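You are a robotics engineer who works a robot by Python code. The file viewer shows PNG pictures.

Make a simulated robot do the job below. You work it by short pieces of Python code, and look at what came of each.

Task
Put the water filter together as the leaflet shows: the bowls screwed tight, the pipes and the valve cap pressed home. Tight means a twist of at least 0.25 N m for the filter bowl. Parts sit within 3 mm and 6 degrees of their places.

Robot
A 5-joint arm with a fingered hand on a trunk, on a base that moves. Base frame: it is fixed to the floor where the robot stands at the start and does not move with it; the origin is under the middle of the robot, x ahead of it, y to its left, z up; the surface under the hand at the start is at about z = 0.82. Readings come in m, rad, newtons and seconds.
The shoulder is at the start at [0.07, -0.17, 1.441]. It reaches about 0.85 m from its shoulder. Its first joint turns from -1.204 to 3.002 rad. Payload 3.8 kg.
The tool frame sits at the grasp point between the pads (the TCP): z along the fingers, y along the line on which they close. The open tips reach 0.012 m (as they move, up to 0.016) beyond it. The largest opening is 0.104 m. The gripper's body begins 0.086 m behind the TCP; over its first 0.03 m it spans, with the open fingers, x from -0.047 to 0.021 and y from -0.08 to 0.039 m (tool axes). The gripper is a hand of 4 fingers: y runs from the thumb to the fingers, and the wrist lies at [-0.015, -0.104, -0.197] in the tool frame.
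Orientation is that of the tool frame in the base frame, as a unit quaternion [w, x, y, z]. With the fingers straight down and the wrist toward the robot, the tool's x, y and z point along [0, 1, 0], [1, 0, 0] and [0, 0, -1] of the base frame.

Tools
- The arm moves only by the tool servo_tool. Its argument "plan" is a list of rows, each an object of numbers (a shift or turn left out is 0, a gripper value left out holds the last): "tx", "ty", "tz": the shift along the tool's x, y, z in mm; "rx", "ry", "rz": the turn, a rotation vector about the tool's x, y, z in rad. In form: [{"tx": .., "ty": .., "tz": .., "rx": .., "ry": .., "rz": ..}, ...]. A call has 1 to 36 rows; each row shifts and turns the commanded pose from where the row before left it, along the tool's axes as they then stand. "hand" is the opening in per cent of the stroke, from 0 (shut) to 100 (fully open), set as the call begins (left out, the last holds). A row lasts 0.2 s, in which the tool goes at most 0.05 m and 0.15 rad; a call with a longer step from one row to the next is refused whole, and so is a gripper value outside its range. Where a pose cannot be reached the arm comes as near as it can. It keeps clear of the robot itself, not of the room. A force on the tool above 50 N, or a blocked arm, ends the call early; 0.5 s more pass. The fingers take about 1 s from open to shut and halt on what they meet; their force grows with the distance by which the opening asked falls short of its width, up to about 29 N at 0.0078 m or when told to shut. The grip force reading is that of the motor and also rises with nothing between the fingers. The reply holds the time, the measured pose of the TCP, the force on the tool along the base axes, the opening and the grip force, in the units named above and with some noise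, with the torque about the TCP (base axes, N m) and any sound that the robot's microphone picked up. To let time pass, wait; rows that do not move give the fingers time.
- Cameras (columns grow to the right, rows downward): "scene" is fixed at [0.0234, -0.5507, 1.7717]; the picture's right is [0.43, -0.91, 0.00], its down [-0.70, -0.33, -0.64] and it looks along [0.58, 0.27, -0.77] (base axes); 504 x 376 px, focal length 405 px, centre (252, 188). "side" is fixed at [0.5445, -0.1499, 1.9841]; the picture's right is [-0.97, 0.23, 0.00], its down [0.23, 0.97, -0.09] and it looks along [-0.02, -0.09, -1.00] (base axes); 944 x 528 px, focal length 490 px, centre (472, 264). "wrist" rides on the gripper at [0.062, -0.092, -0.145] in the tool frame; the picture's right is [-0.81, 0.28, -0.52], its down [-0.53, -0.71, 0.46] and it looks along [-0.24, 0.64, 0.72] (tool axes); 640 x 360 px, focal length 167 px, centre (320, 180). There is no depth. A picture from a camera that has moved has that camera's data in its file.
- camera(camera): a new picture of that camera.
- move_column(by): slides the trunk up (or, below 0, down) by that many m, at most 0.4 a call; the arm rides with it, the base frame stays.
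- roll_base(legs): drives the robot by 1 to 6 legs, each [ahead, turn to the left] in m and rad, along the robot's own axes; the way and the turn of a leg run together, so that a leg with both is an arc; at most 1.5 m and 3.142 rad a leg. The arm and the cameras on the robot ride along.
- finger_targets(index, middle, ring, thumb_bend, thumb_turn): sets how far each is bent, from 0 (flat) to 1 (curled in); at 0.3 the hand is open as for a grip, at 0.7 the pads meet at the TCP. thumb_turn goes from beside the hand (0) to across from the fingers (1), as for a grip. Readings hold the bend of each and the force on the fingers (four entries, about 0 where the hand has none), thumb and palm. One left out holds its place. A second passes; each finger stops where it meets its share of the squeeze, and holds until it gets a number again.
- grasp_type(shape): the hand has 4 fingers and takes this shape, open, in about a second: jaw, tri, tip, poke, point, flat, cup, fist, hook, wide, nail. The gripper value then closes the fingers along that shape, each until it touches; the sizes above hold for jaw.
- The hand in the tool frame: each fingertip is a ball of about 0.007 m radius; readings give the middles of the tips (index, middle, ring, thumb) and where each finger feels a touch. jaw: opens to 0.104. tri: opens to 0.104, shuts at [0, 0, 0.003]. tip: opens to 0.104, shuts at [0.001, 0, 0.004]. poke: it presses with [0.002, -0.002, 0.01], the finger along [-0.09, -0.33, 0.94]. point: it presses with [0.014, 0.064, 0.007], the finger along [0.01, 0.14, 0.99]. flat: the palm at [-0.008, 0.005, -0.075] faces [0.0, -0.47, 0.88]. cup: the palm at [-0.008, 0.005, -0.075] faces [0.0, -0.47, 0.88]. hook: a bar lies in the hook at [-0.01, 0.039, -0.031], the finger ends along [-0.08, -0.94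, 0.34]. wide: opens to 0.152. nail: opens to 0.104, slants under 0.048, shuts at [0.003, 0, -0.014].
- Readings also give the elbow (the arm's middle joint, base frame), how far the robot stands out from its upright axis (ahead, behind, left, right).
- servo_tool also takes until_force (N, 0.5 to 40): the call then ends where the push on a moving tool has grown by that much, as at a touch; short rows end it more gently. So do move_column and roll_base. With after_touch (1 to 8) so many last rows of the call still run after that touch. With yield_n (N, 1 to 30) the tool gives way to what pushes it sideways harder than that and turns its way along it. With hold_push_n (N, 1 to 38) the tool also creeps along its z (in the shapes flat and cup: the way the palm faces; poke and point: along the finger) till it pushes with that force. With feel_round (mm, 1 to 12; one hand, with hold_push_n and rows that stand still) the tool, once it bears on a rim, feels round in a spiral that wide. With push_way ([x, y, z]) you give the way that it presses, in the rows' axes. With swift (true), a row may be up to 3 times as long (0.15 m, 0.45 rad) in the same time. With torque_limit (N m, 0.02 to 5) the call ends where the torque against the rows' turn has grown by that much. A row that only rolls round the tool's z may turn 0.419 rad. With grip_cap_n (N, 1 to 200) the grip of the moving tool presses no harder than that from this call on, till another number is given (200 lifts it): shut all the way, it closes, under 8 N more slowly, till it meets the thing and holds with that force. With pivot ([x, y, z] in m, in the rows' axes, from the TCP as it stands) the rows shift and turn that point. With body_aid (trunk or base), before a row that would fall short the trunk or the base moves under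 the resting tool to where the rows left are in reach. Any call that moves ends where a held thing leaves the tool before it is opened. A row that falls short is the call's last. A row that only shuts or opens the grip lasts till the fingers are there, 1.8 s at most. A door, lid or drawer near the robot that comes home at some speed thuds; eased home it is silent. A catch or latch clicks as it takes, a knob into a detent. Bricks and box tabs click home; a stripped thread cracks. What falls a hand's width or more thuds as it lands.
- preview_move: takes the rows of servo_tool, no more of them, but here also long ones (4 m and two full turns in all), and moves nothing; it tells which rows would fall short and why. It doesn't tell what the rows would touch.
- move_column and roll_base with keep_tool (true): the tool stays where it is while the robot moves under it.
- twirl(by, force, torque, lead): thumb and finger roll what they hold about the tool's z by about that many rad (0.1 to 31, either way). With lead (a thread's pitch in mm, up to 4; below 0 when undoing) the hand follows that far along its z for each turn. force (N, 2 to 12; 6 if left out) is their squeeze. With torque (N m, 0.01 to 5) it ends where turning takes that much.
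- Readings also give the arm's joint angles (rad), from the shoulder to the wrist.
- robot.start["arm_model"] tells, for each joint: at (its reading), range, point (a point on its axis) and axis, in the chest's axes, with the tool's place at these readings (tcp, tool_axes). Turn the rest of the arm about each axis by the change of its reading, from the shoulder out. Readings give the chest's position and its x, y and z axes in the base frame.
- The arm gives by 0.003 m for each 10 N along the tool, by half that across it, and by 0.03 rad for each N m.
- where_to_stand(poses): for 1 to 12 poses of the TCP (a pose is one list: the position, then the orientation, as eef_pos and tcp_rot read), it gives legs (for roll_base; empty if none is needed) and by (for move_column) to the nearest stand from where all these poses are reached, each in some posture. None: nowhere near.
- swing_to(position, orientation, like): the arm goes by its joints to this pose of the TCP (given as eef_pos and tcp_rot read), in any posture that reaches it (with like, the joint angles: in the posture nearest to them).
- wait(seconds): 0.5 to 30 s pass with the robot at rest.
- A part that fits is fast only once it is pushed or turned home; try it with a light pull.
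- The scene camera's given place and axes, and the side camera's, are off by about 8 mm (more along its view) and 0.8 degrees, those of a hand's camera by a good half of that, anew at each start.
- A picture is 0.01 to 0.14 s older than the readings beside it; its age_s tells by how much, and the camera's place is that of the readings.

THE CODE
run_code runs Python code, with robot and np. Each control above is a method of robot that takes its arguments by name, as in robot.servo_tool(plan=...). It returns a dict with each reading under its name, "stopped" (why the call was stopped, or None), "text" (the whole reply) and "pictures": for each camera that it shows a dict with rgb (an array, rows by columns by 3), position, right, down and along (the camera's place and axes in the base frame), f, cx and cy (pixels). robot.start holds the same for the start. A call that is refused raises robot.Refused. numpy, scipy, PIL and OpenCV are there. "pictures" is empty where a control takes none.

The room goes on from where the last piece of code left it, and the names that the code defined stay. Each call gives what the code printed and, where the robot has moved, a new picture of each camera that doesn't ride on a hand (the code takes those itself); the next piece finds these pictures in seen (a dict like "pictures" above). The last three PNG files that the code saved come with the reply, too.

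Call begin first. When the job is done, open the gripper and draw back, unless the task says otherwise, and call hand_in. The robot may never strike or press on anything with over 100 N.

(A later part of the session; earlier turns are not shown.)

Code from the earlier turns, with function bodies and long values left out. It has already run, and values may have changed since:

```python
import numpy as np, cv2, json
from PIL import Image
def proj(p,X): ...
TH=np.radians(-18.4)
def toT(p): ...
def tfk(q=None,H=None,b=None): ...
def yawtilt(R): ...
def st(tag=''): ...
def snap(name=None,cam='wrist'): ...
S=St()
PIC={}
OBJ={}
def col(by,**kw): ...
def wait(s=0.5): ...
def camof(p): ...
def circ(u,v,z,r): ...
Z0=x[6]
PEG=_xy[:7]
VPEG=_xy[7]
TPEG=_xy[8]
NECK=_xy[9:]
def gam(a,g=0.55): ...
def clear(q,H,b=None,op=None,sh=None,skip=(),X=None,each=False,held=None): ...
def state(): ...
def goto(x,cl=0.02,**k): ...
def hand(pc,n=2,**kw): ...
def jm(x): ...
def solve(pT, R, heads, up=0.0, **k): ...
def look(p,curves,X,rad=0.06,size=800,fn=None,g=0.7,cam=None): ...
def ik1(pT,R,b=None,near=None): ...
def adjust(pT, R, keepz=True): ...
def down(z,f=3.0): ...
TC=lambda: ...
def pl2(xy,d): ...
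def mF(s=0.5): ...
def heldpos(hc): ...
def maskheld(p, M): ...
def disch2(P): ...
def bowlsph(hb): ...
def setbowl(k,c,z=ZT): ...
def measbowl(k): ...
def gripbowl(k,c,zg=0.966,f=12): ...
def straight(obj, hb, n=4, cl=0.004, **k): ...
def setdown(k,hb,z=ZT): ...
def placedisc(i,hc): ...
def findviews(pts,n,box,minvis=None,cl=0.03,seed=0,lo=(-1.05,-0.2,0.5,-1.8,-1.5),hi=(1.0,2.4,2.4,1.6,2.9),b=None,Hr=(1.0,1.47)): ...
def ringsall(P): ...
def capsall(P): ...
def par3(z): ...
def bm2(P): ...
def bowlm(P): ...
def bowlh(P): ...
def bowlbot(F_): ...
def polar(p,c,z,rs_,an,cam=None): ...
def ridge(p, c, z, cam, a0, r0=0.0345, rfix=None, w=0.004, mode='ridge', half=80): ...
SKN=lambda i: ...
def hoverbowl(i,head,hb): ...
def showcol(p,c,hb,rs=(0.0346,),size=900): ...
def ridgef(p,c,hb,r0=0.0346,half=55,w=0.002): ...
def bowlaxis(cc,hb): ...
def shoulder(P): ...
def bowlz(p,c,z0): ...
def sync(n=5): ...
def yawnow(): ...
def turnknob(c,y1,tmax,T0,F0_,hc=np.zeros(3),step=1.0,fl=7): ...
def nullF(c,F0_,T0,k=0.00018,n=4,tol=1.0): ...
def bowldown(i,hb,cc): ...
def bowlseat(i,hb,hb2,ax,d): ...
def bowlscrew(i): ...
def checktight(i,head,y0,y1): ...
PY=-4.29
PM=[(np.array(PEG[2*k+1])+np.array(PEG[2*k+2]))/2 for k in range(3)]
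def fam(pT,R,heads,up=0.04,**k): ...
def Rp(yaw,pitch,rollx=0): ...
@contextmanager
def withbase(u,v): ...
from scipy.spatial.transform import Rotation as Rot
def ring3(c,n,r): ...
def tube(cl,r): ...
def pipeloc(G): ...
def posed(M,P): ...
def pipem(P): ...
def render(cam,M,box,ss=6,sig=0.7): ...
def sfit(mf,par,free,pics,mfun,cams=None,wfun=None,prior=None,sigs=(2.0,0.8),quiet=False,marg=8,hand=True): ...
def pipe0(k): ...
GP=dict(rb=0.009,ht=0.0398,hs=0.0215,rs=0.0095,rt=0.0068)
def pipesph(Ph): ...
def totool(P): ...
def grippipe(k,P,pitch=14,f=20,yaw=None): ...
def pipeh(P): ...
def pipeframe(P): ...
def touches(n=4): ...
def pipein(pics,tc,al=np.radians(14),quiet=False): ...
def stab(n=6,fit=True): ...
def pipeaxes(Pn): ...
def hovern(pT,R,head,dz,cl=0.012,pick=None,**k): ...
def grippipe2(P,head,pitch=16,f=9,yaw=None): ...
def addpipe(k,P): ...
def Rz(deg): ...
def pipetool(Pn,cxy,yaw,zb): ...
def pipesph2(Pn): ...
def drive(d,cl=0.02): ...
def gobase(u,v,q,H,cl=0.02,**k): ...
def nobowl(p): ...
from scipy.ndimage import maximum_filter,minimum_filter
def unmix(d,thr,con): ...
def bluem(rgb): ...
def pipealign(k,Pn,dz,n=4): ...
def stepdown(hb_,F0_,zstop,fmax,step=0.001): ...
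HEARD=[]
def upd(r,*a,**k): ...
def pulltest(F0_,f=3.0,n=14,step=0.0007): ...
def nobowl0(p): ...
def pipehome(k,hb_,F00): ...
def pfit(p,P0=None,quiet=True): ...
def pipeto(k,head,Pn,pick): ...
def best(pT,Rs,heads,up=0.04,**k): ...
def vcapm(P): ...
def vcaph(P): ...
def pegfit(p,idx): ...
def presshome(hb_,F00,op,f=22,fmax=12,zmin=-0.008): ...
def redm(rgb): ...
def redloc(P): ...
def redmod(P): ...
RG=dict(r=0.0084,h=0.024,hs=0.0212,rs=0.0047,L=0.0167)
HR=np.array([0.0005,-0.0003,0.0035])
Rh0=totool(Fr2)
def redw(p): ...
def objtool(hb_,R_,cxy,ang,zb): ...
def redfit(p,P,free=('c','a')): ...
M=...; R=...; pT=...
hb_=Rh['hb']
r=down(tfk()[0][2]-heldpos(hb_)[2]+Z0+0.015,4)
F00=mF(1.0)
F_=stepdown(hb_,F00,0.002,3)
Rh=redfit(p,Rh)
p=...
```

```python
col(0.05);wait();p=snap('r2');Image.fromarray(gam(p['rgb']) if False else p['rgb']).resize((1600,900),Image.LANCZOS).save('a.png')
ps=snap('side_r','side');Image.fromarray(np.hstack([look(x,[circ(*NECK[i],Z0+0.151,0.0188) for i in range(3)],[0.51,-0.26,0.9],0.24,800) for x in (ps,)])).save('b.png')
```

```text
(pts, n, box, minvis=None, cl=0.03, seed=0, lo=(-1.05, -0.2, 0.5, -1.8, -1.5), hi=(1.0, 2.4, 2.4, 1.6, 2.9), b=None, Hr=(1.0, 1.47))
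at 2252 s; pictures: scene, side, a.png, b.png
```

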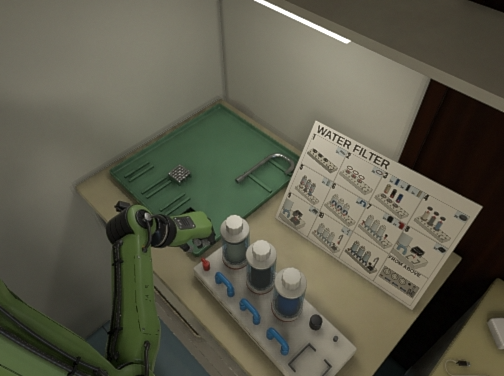

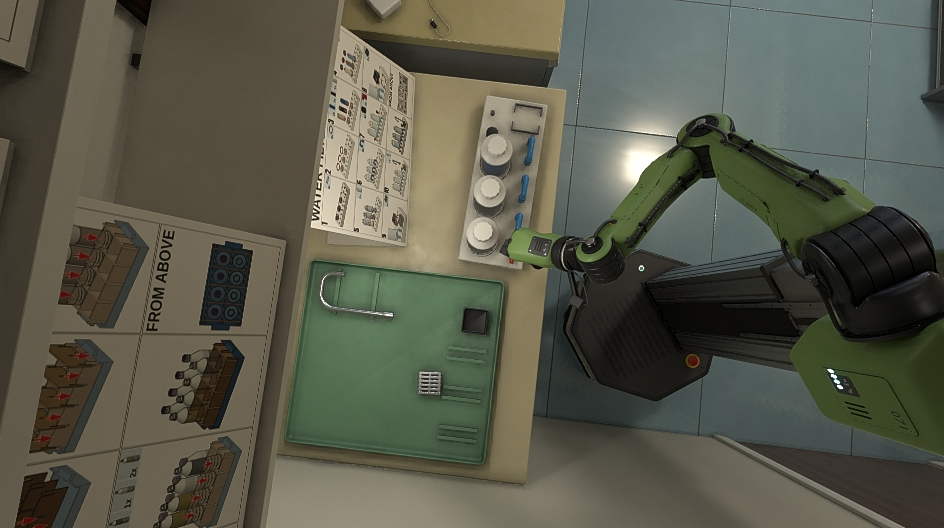

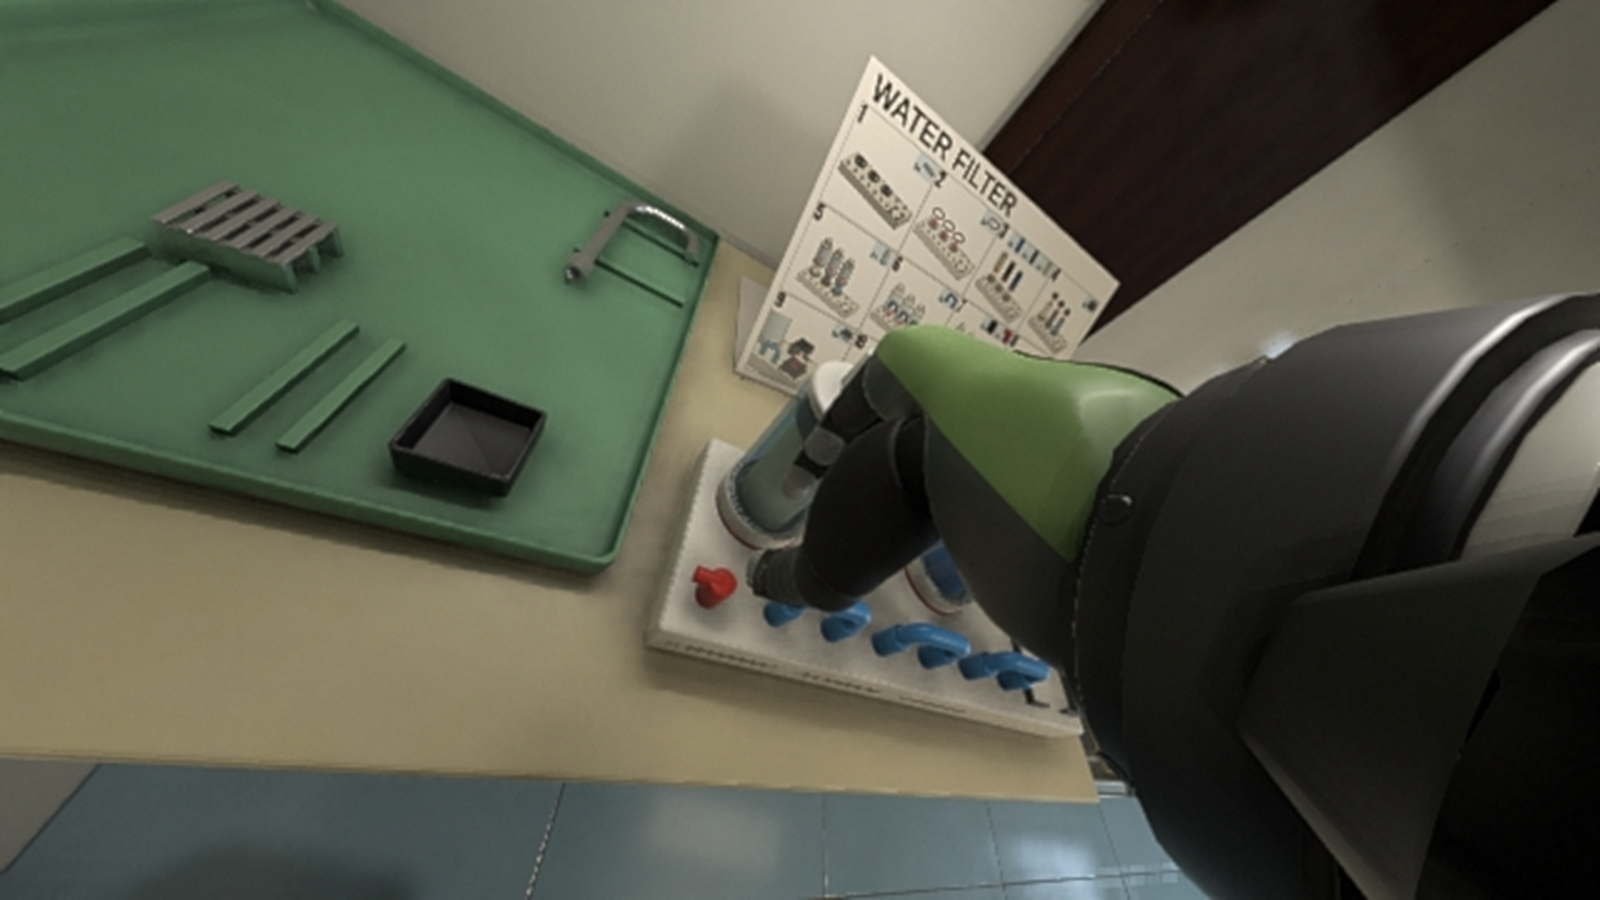

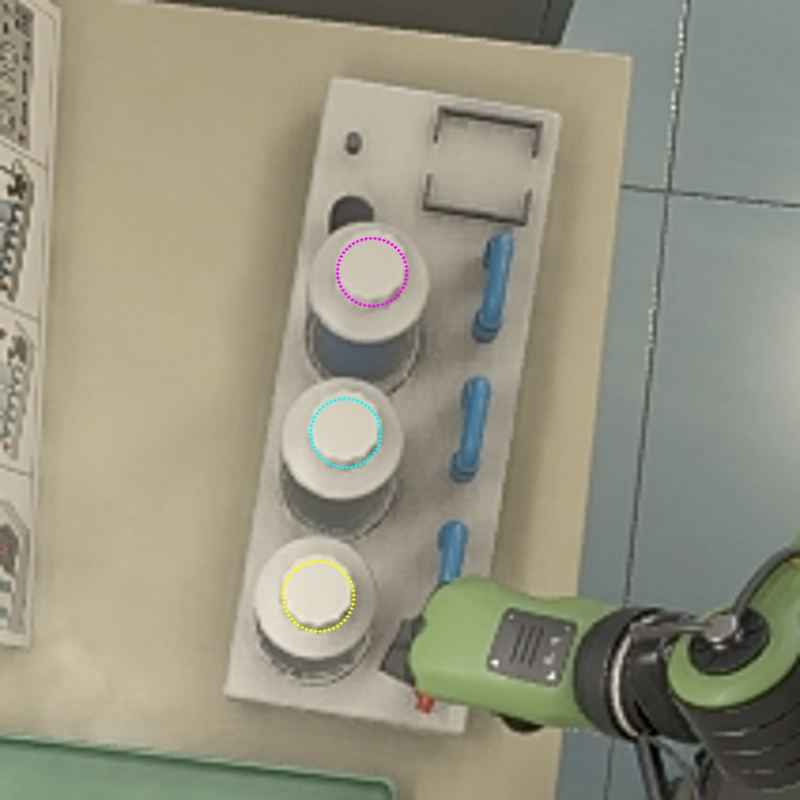

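```python
PEG0_,NECK0_,VPEG0_,TPEG0_,PY0_=[np.array(x) for x in (PEG,NECK,VPEG,TPEG,PY)]
def allpipes(P): return sum([pipem(dict(GP,c=pl2(PM[k],P['d']),a=np.radians(PY+90)+P['d'][2],z=Z0,t=np.zeros(2))) for k in range(3)],[])
Fp=sfit(allpipes,dict(d=np.array([0.001,-0.004,0.0])),['d'],[p],bluem,wfun=nobowl0)
Fs=sfit(allpipes,dict(d=np.array([0.001,-0.004,0.0])),['d'],[ps],bluem,wfun=lambda p:np.ones(p['rgb'].shape[:2])*(np.arange(p['rgb'].shape[0])[:,None]<207)*(np.arange(p['rgb'].shape[1])[None]>513))
Fr3=sfit(redmod,dict(RG,c=pl2(PEG[0],Fp['d']),a=np.radians(PY+90),z=Z0,t=np.zeros(2)),['c','a','z'],[p],redm);print(Fr3['c']-pl2(PEG[0],Fp['d']),np.degrees(Fr3['a'])-90-PY,Fr3['z']-Z0)
c=pl2(PEG[0],Fp['d']);OBJ['red']=[*c,0.009,0.85,Z0+0.027]
V=findviews([[*c,Z0],[*c,Z0+0.026],[c[0],c[1]+0.02,Z0+0.022],[*PEG[1],Z0]],60000,([0.40,-0.13,0.93],[0.52,0.0,1.03]),cl=0.025)
for v in V[:8]: print(round(v[0],3),v[1].round(2),v[2].round(3))
Image.fromarray(np.hstack([Fp['im'],Fs['im'],Fr3['im']])).save('a.png')
```

```text
sfit err 0.069 {'d': [0.0024, -0.0097, -0.0091]}
sfit err 0.043 {'d': [0.0001, -0.0042, -0.0023]}
sfit err 0.113 {'c': [0.4879, -0.1055], 'a': 1.3907, 'z': 0.8419}
[ 0.0055 -0.0038] -6.030777087199431 -0.018558529855638883
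0.078 [ 0.16  0.52  2.08 -1.5  -1.37  1.18] [ 0.424 -0.049  0.958]
0.09 [ 0.08  0.4   1.6  -1.06 -1.29  1.37] [ 0.439 -0.055  0.988]
0.12 [-0.83  2.15  2.13 -0.58  0.24  1.24] [ 0.438 -0.117  1.03 ]
at 2252 s; pictures: a.png
```

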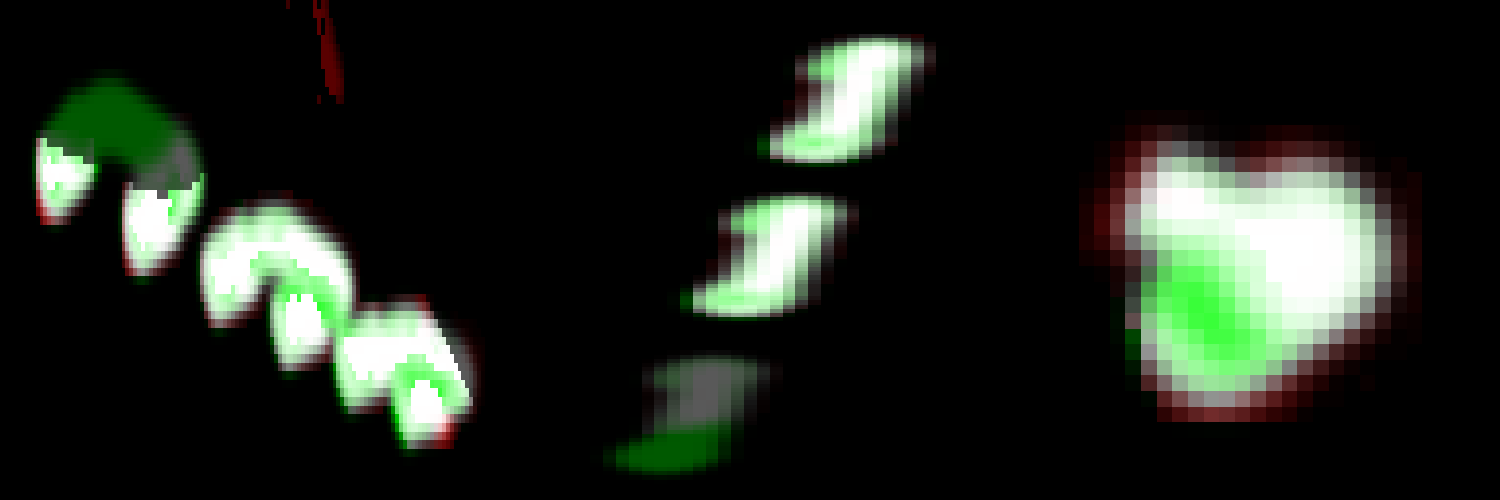

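```python
wait();st();print(S.r['joint angles'],S.r['robot x, y, heading'],S.b,S.r['chest position'],S.r['chest axes'],S.r['fingertips'])
def tray_check(p): pass
print(np.round(toT(p['position']),4),camof(p)['position'].round(4))
```

```text
t=2252 T [ 0.4773 -0.0879  0.9704] read [ 0.4756 -0.085   0.9683] yaw -14.5 tilt 6.0 q [-0.3136  0.7325  2.145  -1.4103  1.2126] H 1.3917 F [-0.4, -0.3, -1.0] open 0.0282 grip 0.1 stop None ['mean force: [-0.03, 0.38, 0.19]']
[-0.316, 0.728, 0.0, 2.152, 0.0, -1.407, 1.216] [-0.0453, 0.0483, 0.249] [-0.0469  0.0488  0.248 ] [-0.0472, 0.0474, 1.3906] [[0.9694, 0.2455, 0.0], [-0.2455, 0.9694, 0.0002], [0.0001, -0.0002, 1.0]] [[0.0, 0.0223, 0.0044], [-0.0087, -0.0038, -0.0472], [-0.0255, -0.0074, -0.0549], [0.0, -0.0221, 0.0028]]
[ 0.389  -0.0006  1.1065] [ 0.3879 -0.0068  1.1074]
at 2252 s; pictures: scene, side
```

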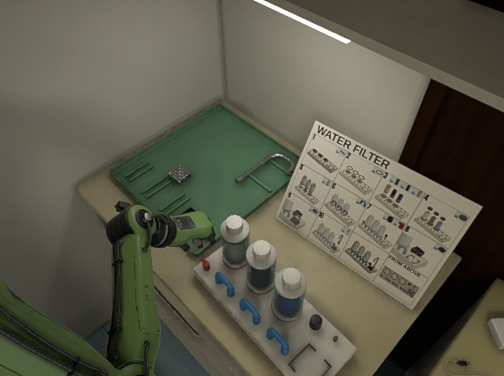

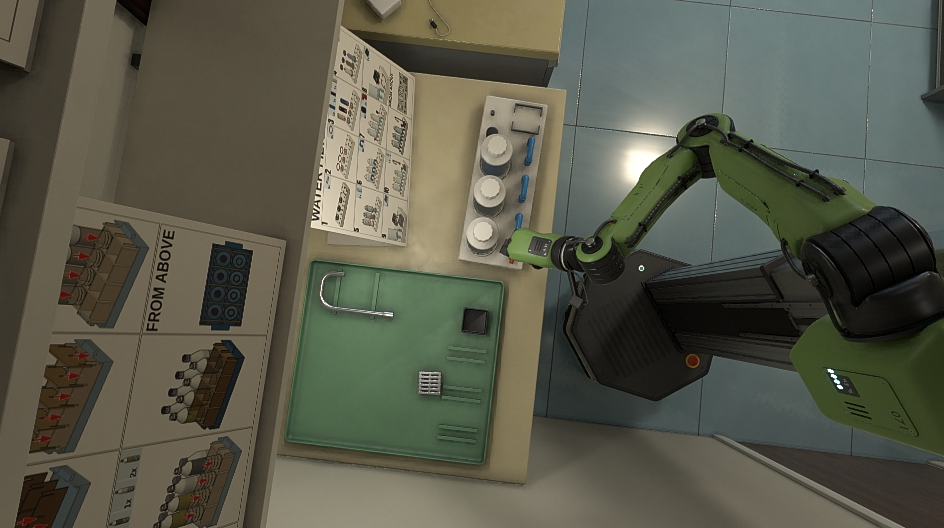

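```python
def resync(n=6):
    Q=[];P=[]
    for i in range(n):
        dz=0.002 if i%2==0 else -0.002;col(dz);j=np.array(S.r['joint angles'],float);Q.append(j[[0,1,3,5,6]]);P.append(toT(S.r['eef_pos'])-[0,0,S.H])
    S.q=np.mean(Q,0);return np.mean(P,0)+[0,0,S.H]-tfk()[0]
print(resync());st();p=snap('r3')
Fp=sfit(allpipes,dict(d=np.array([0.001,-0.004,0.0])),['d'],[p],bluem,wfun=nobowl0)
def shiftplate(d):
    global PEG,NECK,VPEG,TPEG,PM,PY
    PEG=[pl2(x,d) for x in PEG];NECK=[pl2(x,d) for x in NECK];VPEG=pl2(VPEG,d);TPEG=pl2(TPEG,d);PM=[pl2(x,d) for x in PM];PY=PY+np.degrees(d[2])
    for k,o in OBJ.items():
        if k[:2] in('b0','b1','b2','pp') or k.startswith(('neck','oring','peg','vcap')): OBJ[k]=[*pl2(o[:2],d),*o[2:]]
shiftplate(np.array([0.0003,-0.0042,-0.002]));OBJ['red']=[*PEG[0],0.009,0.85,Z0+0.027]
v=V[1];print(clear(v[1][:5],v[1][5],each=3));print(goto(np.r_[v[1],S.b[2]],0.008));wait();st();p=snap('r4')
Fr3=sfit(redmod,dict(RG,c=np.array(PEG[0]),a=np.radians(PY+90),z=Z0,t=np.zeros(2)),['c','a'],[p],redm);print(Fr3['c']-PEG[0],np.degrees(Fr3['a'])-90-PY)
Image.fromarray(np.hstack([Fr3['im'],look(p,[],[*PEG[0],0.875],0.03,500)])).save('a.png');Image.fromarray(p['rgb']).resize((1280,720),Image.LANCZOS).save('b.png')
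```

```text
[-0.0006 -0.0015 -0.0009]
 t=2256 T [ 0.4762 -0.0843  0.9712] read [ 0.4759 -0.0861  0.9705] yaw -14.4 tilt 6.1 q [-0.315   0.728   2.152  -1.4052  1.2155] H 1.3917 F [1.2, 0.3, 0.4] open 0.0282 grip 0.1 stop None 
sfit err 0.062 {'d': [0.0015, -0.0039, -0.0057]}
{'rimR': 0.0314, 'b0': 0.0325, 'plate': 0.0341}
True
 t=2271 T [ 0.598  -0.044   0.8974] read [ 0.5989 -0.0441  0.8976] yaw 77.7 tilt 62.7 q [ 0.0769  0.4034  1.5976 -1.0601 -1.2949] H 1.3708 F [-0.5, 0.4, -0.3] open 0.0282 grip 0.0 stop None ['mean force: [-0.25, 0.02, -0.05]']
sfit err 0.062 {'c': [0.4785, -0.0951], 'a': 1.4077}
[-0.0007  0.0013] -4.941885333258818
at 2271 s; pictures: scene, side, a.png, b.png
```

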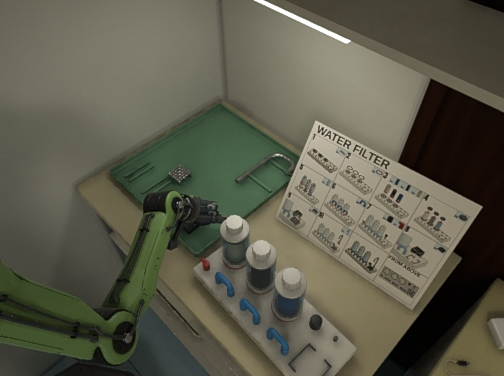

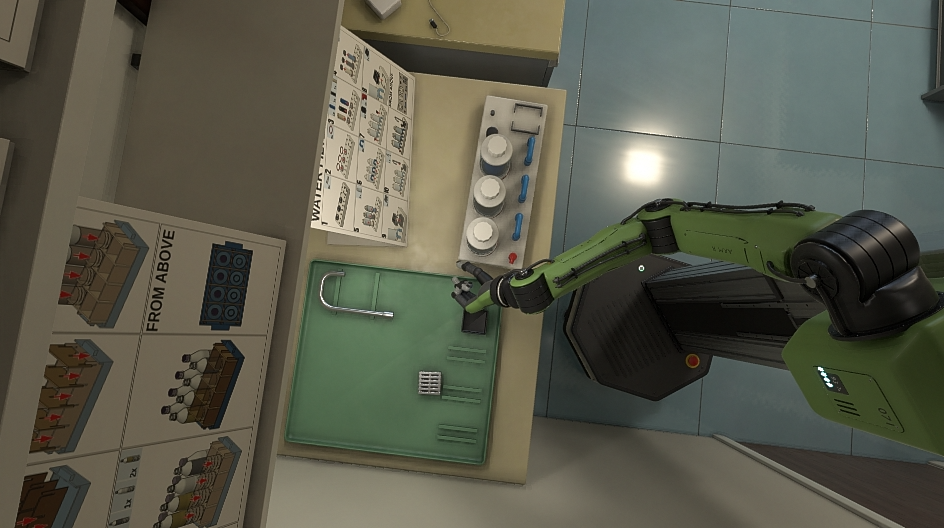

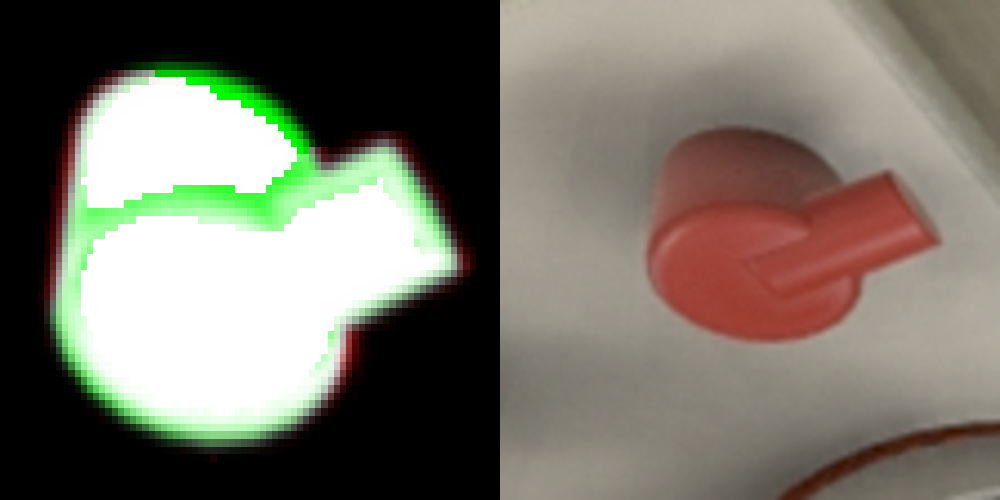

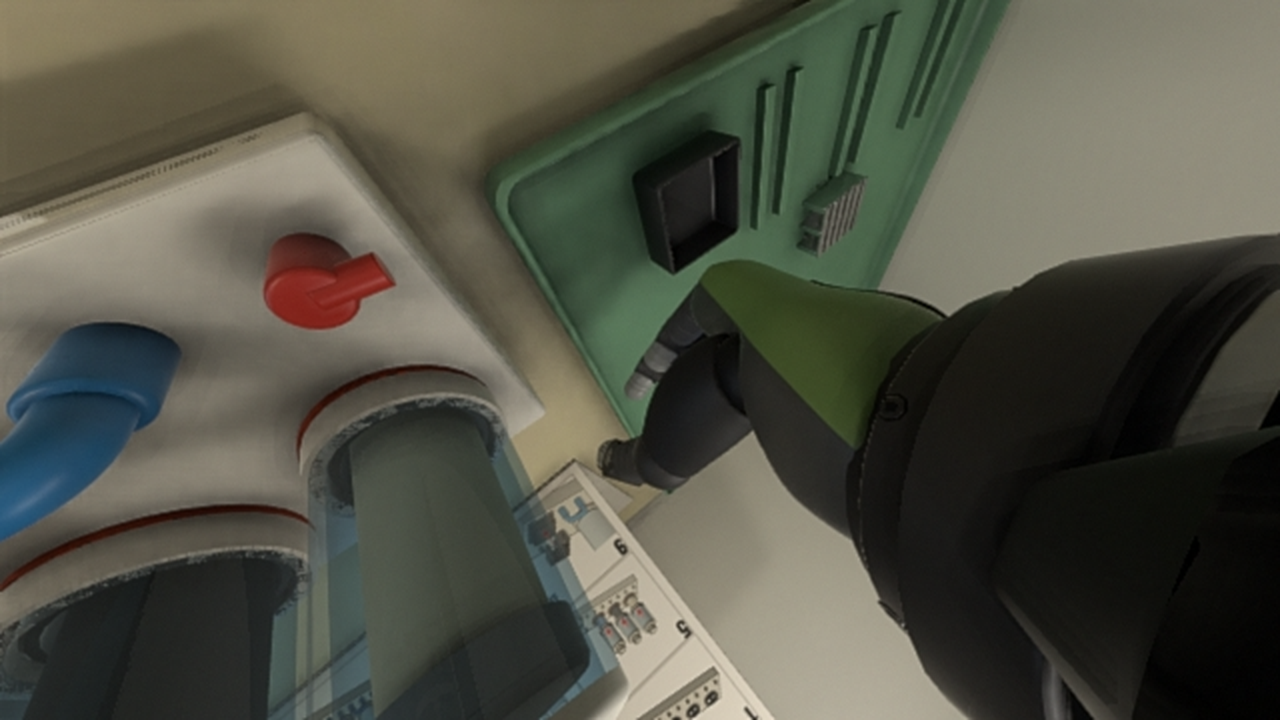

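```python
def rect(p,c,z,ang,hw,hh,res=0.0001,cam=None):
    # plan view: picture's right = direction ang (deg)
    cam=cam or camof(p);a=np.radians(ang);ex=np.array([np.cos(a),np.sin(a)]);ey=np.array([-np.sin(a),np.cos(a)])
    xs=np.arange(-hw,hw,res);ys=np.arange(hh,-hh,-res);X=np.array(c)+xs[None,:,None]*ex+ys[:,None,None]*ey
    uv=proj(cam,np.concatenate([X,np.full(X.shape[:2]+(1,),z)],-1).reshape(-1,3)).reshape(len(ys),len(xs),2).astype(np.float32)
    return cv2.remap(p['rgb'],uv[...,0],uv[...,1],cv2.INTER_CUBIC)
def edgeline(img,x0,x1,y0,y1,ch):
    g=cv2.GaussianBlur(ch(img.astype(np.float32)),(0,0),3);d=np.abs(np.gradient(g,axis=0))[y0:y1,x0:x1];y=d.argmax(0)+y0;x=np.arange(x0,x1)
    k=np.polyfit(x,y,1);ok=np.abs(np.polyval(k,x)-y)<3*np.median(np.abs(np.polyval(k,x)-y))+0.5;k=np.polyfit(x[ok],y[ok],1);return -np.degrees(np.arctan(k[0])),np.polyval(k,(x0+x1)/2)
im=rect(p,Fr3['c'],Z0+0.0212,PY+90,0.03,0.03);im2=rect(p,Fr3['c'],Z0,PY+90,0.06,0.06,0.0002)
print(edgeline(im,405,460,215,285,lambda a:a[...,0]-a[...,1]),edgeline(im,405,460,325,390,lambda a:a[...,0]-a[...,1]))
Image.fromarray(np.hstack([im[:600,:600],im2[:600,:600]])).save('a.png')
```

```text
(np.float64(-4.143193372971639), np.float64(261.2907647907648)) (np.float64(-5.387069762975593), np.float64(361.9380591630593))
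at 2271 s; pictures: a.png
```

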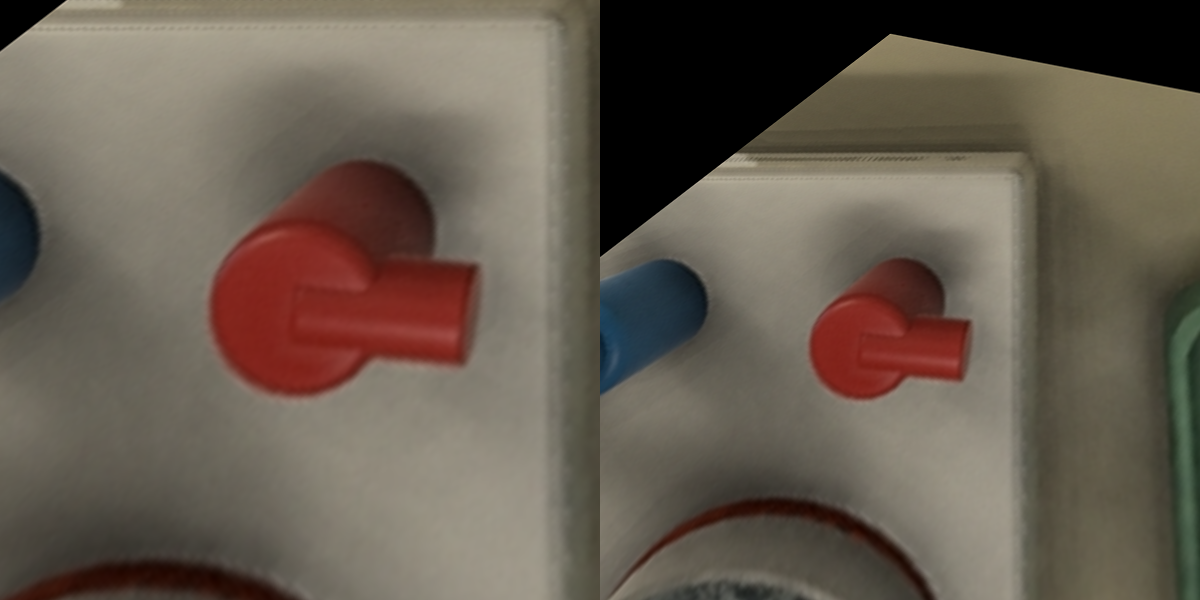

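```python
VIEWRED=state().copy();print(edgeline(im,100,500,10,45,lambda a:a.mean(-1)))
R=Rp(-19,6);hand(27,2);cR=np.array(PEG[0])
print(hovern(np.r_[cR,Z0+0.016]-R@HR,R,34,0.15,0.008,pick=lambda x:jm(x)));print(min(clear(S.q,S.H-dz_,skip=('red','peg0','plate')) for dz_ in np.linspace(0,0.15,10)))
r=down(Z0+0.016+0.0035+0.035,4);print(resync());wait();p=snap()
Fp=sfit(allpipes,dict(d=np.zeros(3)),['d'],[p],bluem,wfun=nobowl0,prior=dict(d=0.003))
Fr4=sfit(redmod,dict(RG,c=cR,a=np.radians(PY+90-5),z=Z0,t=np.zeros(2)),['c'],[p],redm);e=Fr4['c']-heldpos(HR)[:2];print(e,pl2(PEG[0],Fp['d']))
Image.fromarray(np.hstack([Fr4['im'],look(p,redmod(Fr4),[*PEG[0],0.875],0.04,500)])).save('a.png')
```

```text
(np.float64(0.29604686996217794), np.float64(20.143163985072384))
True
(0.0076, 'pp0:4')
[-0.0002 -0.0004  0.0017]
sfit err 0.041 {'d': [-0.0003, 0.0019, 0.0017]}
sfit err 0.113 {'c': [0.4772, -0.0943]}
[-0.0018  0.0023] [ 0.4787 -0.0946]
at 2299 s; pictures: scene, side, a.png
```

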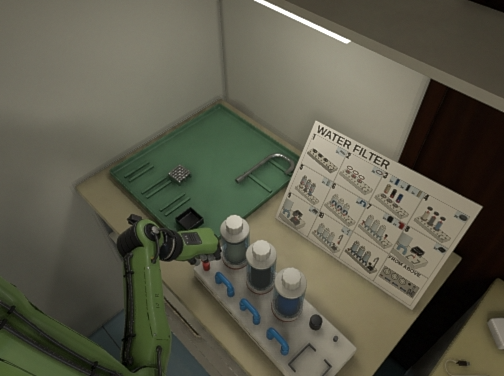

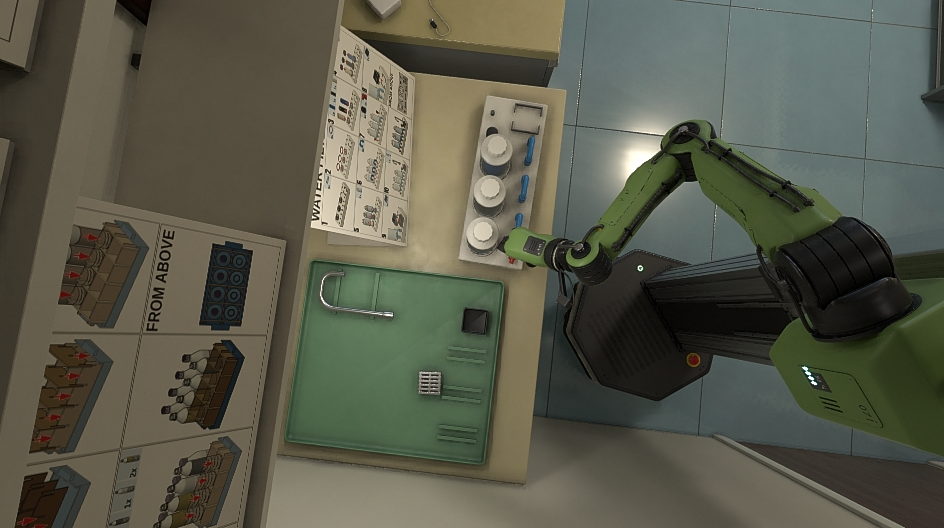

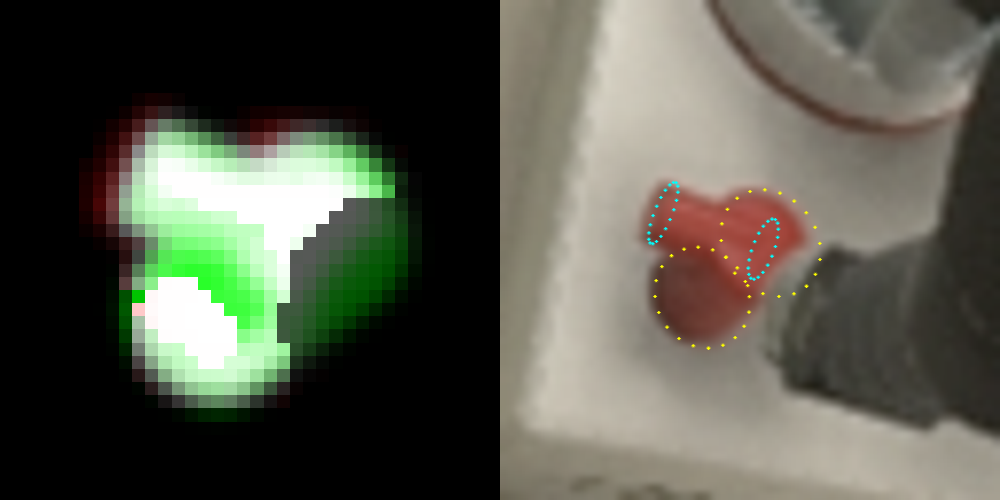

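```python
cR=np.array([0.4781,-0.0938]);HR=np.array([0.0004,0.0,0.0035])
adjust(np.r_[cR,heldpos(HR)[2]]-R@HR,R);r=down(tfk()[0][2]-heldpos(HR)[2]+Z0+0.016,4);assert not r['stopped'];F00=mF(1.5);print(F00)
hand(0,8,grip_cap_n=3);wait(0.6);print(mF(1)-F00,S.r['touch']);hand(0,3,grip_cap_n=5);print(mF(1)-F00,S.r['touch'],S.r['fingertips'])
p0=snap()
for i in range(4):
    col(0.0008);print(mF(1)-F00,S.r['touch'])
p=snap();Image.fromarray(np.hstack([look(x,[],[0,0,0.008],0.03,600,cam=TC()) for x in (p0,p)])).save('a.png')
```

```text
[-0.2088 -0.1327 -0.18  ]
[ 3.3611 -0.5997  1.85  ] [[-0.0005, 0.0088, 0.0047], None, None, [-0.0005, -0.0092, 0.0044]]
[ 2.8995 -0.4793  0.61  ] [[0.0003, 0.0092, 0.0038], None, None, [0.0015, -0.0091, 0.0035]] [[-0.0001, 0.0135, 0.0056], [-0.0087, -0.0028, -0.0562], [-0.026, -0.0048, -0.0641], [0.0007, -0.0148, 0.003]]
[ 2.2921 -0.8394  0.    ] [[-0.0004, 0.0093, 0.0041], None, None, [0.0011, -0.0083, 0.0029]]
[ 2.286  -0.5358  0.28  ] [[0.0, 0.0096, 0.0038], None, None, [0.0012, -0.0081, 0.0031]]
[ 2.9472 -0.1473 -0.03  ] [[-0.0003, 0.0092, 0.0038], None, None, [0.0007, -0.0095, 0.0024]]
[ 2.0996 -0.229  -0.26  ] [[0.0007, 0.0093, 0.0048], None, None, [-0.0002, -0.0085, 0.0032]]
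at 2317 s; pictures: scene, side, a.png
```

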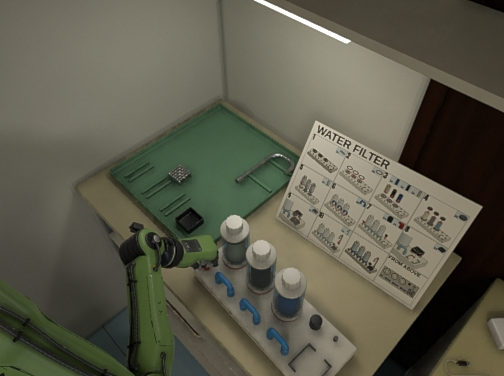

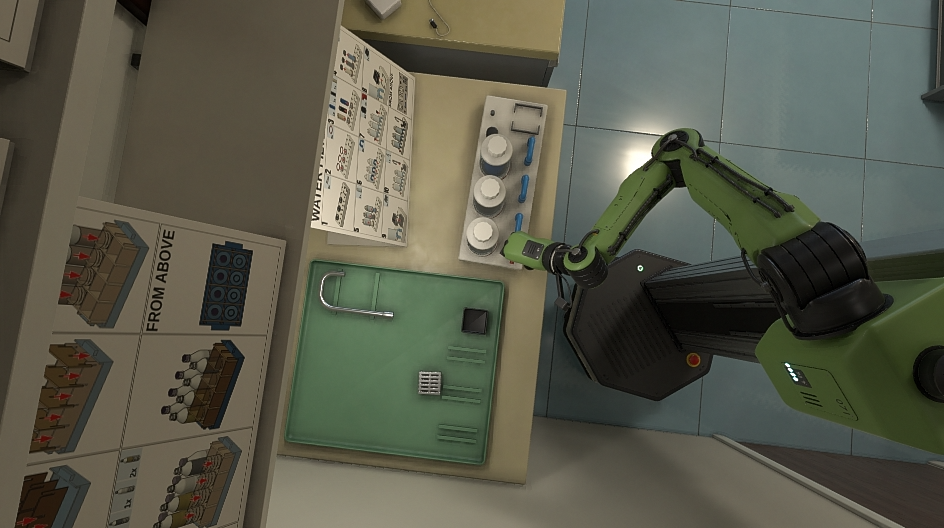

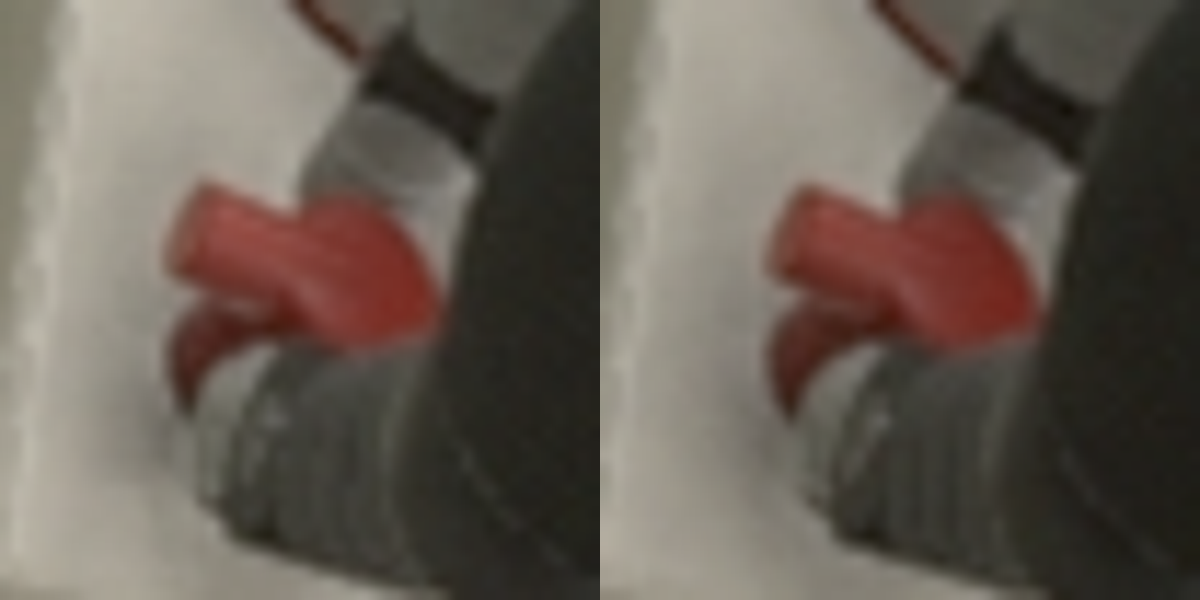

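```python
c0=heldpos(HR)+[0.0016,-0.0003,0];R=Rp(yawnow()+5.0,6)
x=ik1(c0-R@HR,R);print(x,state())
n=3;R0_=tfk()[1];ca=heldpos(HR);y0=yawnow()
for t in (1/3,2/3,1):
    Rt_=Rp(y0+5.0*t,6);adjust(ca+(c0-ca)*t-Rt_@HR,Rt_);print(mF()-F00,yawnow(),heldpos(HR)[2]-Z0-0.016)
hand(0,3,grip_cap_n=7);n0=len(HEARD)
for i in range(16):
    col(-0.0005);F_=mF()-F00;print('%.1f'%((heldpos(HR)[2]-Z0-0.016)*1e3),F_.round(1))
    if (len(HEARD)>n0 and F_[2]>4) or F_[2]>7 or np.linalg.norm(F_[:2])>6: break
print(S.r['touch'])
hand(27,4);wait();col(0.05);wait()
```

```text
[-0.3634  0.7711  2.1109 -1.3547  1.2711  1.3179] [-0.3249  0.7705  2.1621 -1.4902  1.3145  1.2985  0.2713]
[ 1.3025 -0.6206  0.4   ] -17.379555466719875 0.0038536826604429614
[ 1.6567 -0.5765  0.6   ] -15.684426295464524 0.003418151958457641
[ 1.2269 -0.1715  0.37  ] -14.041295175036492 0.003247134105431329
2.7 [ 1.7 -0.8  0.3]
2.2 [ 1.3 -0.   0.1]
1.8 [ 2.1 -0.5  0.5]
1.3 [ 2.1 -0.7  1.1]
0.9 [ 2.  -0.8  0.7]
0.5 [2.2 0.8 1.7]
  >> heard: snap t=2331
-0.0 [ 3.3 -0.8  3.8]
-0.4 [ 2.9 -1.   3.2]
-0.8 [ 2.2 -1.   4.4]
[[0.0001, 0.0097, 0.0037], None, None, [0.0012, -0.0087, 0.0028]]
at 2338 s; pictures: scene, side
```

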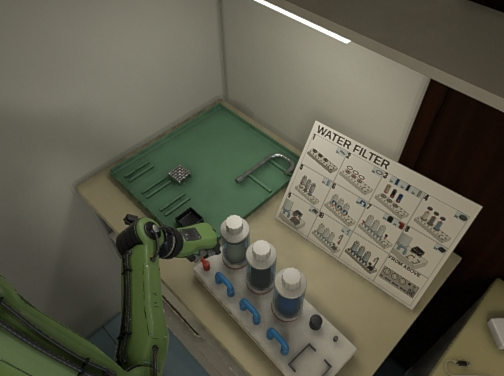

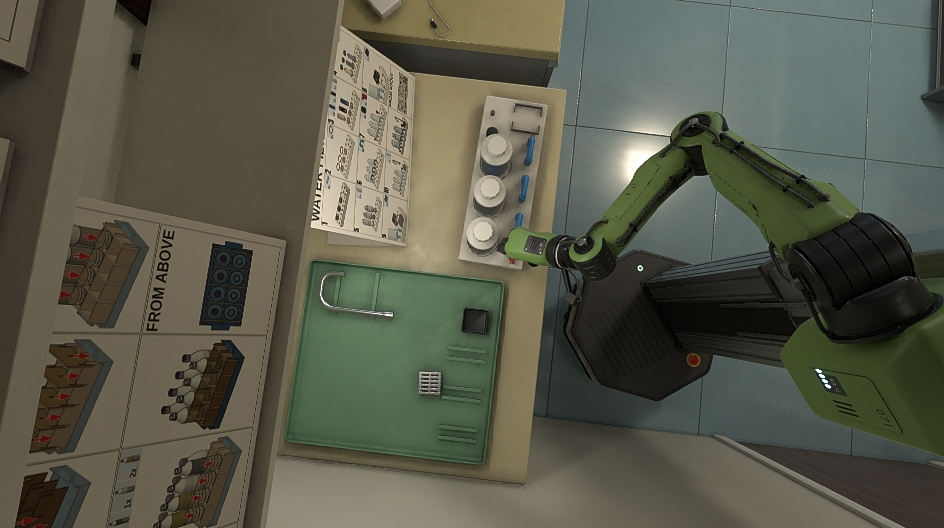

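```python
print(goto(VIEWRED,0.007));wait();st();p=snap('r5')
Fr3=sfit(redmod,dict(RG,c=np.array(PEG[0]),a=np.radians(PY+90),z=Z0,t=np.zeros(2)),['c','a'],[p],redm);print(Fr3['c']-PEG[0],np.degrees(Fr3['a'])-90-PY)
im=rect(p,Fr3['c'],Z0+0.0212,PY+90,0.03,0.03)
print(edgeline(im,405,460,215,285,lambda a:a[...,0]-a[...,1]),edgeline(im,405,460,325,390,lambda a:a[...,0]-a[...,1]),edgeline(im,100,500,5,45,lambda a:a.mean(-1)))
Image.fromarray(im[:600,:600]).save('a.png')
# old pictures of the drip-tray frame, plate as it then stood
ims=[rect(PIC[k],[0.47,-0.42],Z0+0.004,PY0_+0,0.06,0.06,0.00025)[:480,:480] for k in ('c1','c9','c0','p1p')]
Image.fromarray(np.hstack(ims)).save('b.png')
```

```text
True
 t=2354 T [ 0.5988 -0.0445  0.8976] read [ 0.5993 -0.0433  0.898 ] yaw 77.8 tilt 62.6 q [ 0.0798  0.4015  1.5966 -1.0633 -1.2971] H 1.3708 F [-0.2, 0.2, 0.1] open 0.0295 grip 0.1 stop None ['mean force: [0.09, 0.3, 0.39]']
sfit err 0.065 {'c': [0.4791, -0.096], 'a': 1.506}
[-0.0001  0.0004] 0.6912914890887185
(np.float64(0.8556525717898091), np.float64(249.15616883116886)) (np.float64(0.7771245314808566), np.float64(348.1386724386725)) (np.float64(0.30847476936003665), np.float64(20.660699682363354))
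at 2354 s; pictures: scene, side, a.png, b.png
```

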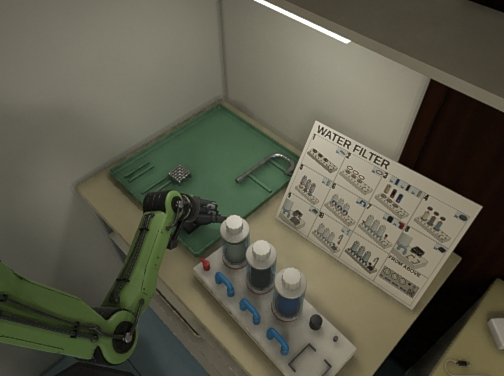

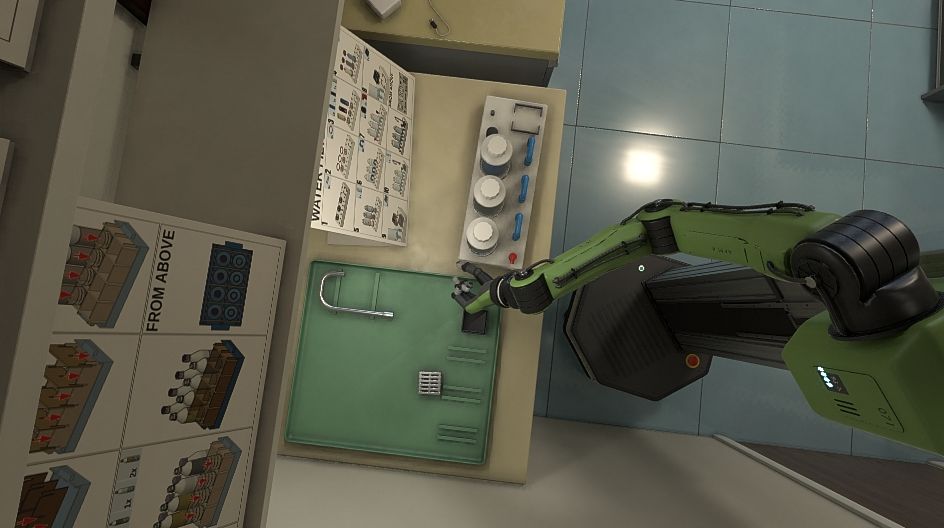

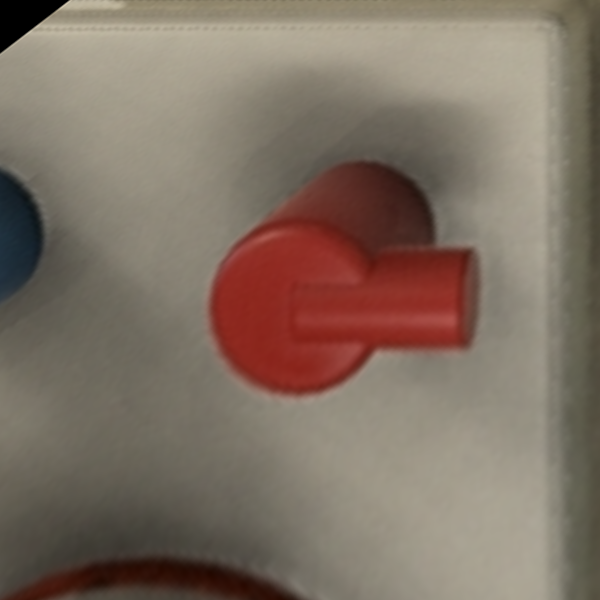

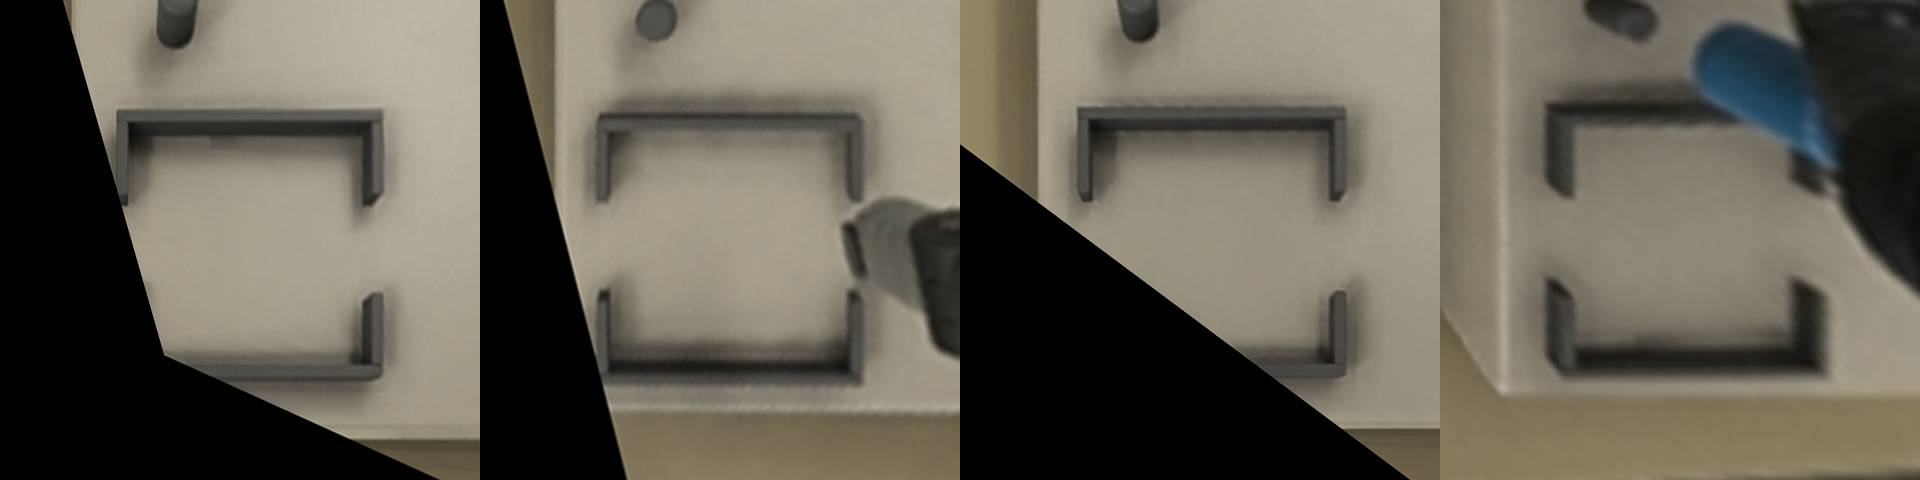

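```python
def boxp(x0,x1,y0,y1,z0,z1): return np.array([[x,y,z] for x in (x0,x1) for y in (y0,y1) for z in (z0,z1)])
def frameloc(P):
    a,b,t,h,g=P['A'],P['B'],P['w'],P['h'],P['g'];L=[]
    for s in (1,-1):
        L.append(boxp(-a,a,s*b,s*(b-t),0,h))
        for r in (1,-1): L.append(boxp(r*a,r*(a-t),s*b,s*g,0,h))
    return L
def framem(P): return posed(frameloc(P),P)
def darkm(rgb,thr=None):
    a=rgb.astype(np.float32).mean(-1);g=cv2.GaussianBlur(a,(0,0),0.8);bg=maximum_filter(g,7);fg=minimum_filter(g,7);ref=maximum_filter(g,41)
    return np.where((bg-fg)>0.2*ref,np.clip((bg-a)/(bg-np.maximum(fg,0.42*ref)+1e-3),0,1)*(fg<0.6*ref),a<0.55*ref)
FP=dict(c=np.array([0.4724,-0.4214]),a=np.radians(PY0_),z=Z0,t=np.zeros(2),A=0.033,B=0.033,w=0.003,h=0.006,g=0.011)
ims=[]
for k in ('c1','c0','c9'):
    Ff=sfit(framem,FP,['c','a','A','B','w','h','g'],[PIC[k]],darkm,marg=6,prior=dict(h=0.002,A=0.002,B=0.002));ims.append(Ff['im'])
Image.fromarray(np.hstack(ims)).save('a.png')
Image.fromarray(np.hstack([look(PIC[k],[],X,0.05,500,g=0.5) for k,X in (('r5',[0.55,0.06,0.835]),('r2',[0.55,0.06,0.835]),('r2',[0.642,0.207,0.835]),('p1a',[0.642,0.207,0.835]))])).save('b.png')
```

```text
sfit err 0.234 {'c': [0.4714, -0.4228], 'a': -0.0763, 'A': 0.0327, 'B': 0.0332, 'w': 0.0042, 'h': 0.0076, 'g': 0.0126}
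sfit err 0.252 {'c': [0.4736, -0.4201], 'a': -0.0695, 'A': 0.0348, 'B': 0.0345, 'w': 0.0076, 'h': 0.0018, 'g': 0.0123}
sfit err 0.171 {'c': [0.4723, -0.4194], 'a': -0.071, 'A': 0.0324, 'B': 0.033, 'w': 0.0047, 'h': 0.0113, 'g': 0.0123}
at 2354 s; pictures: a.png, b.png
```

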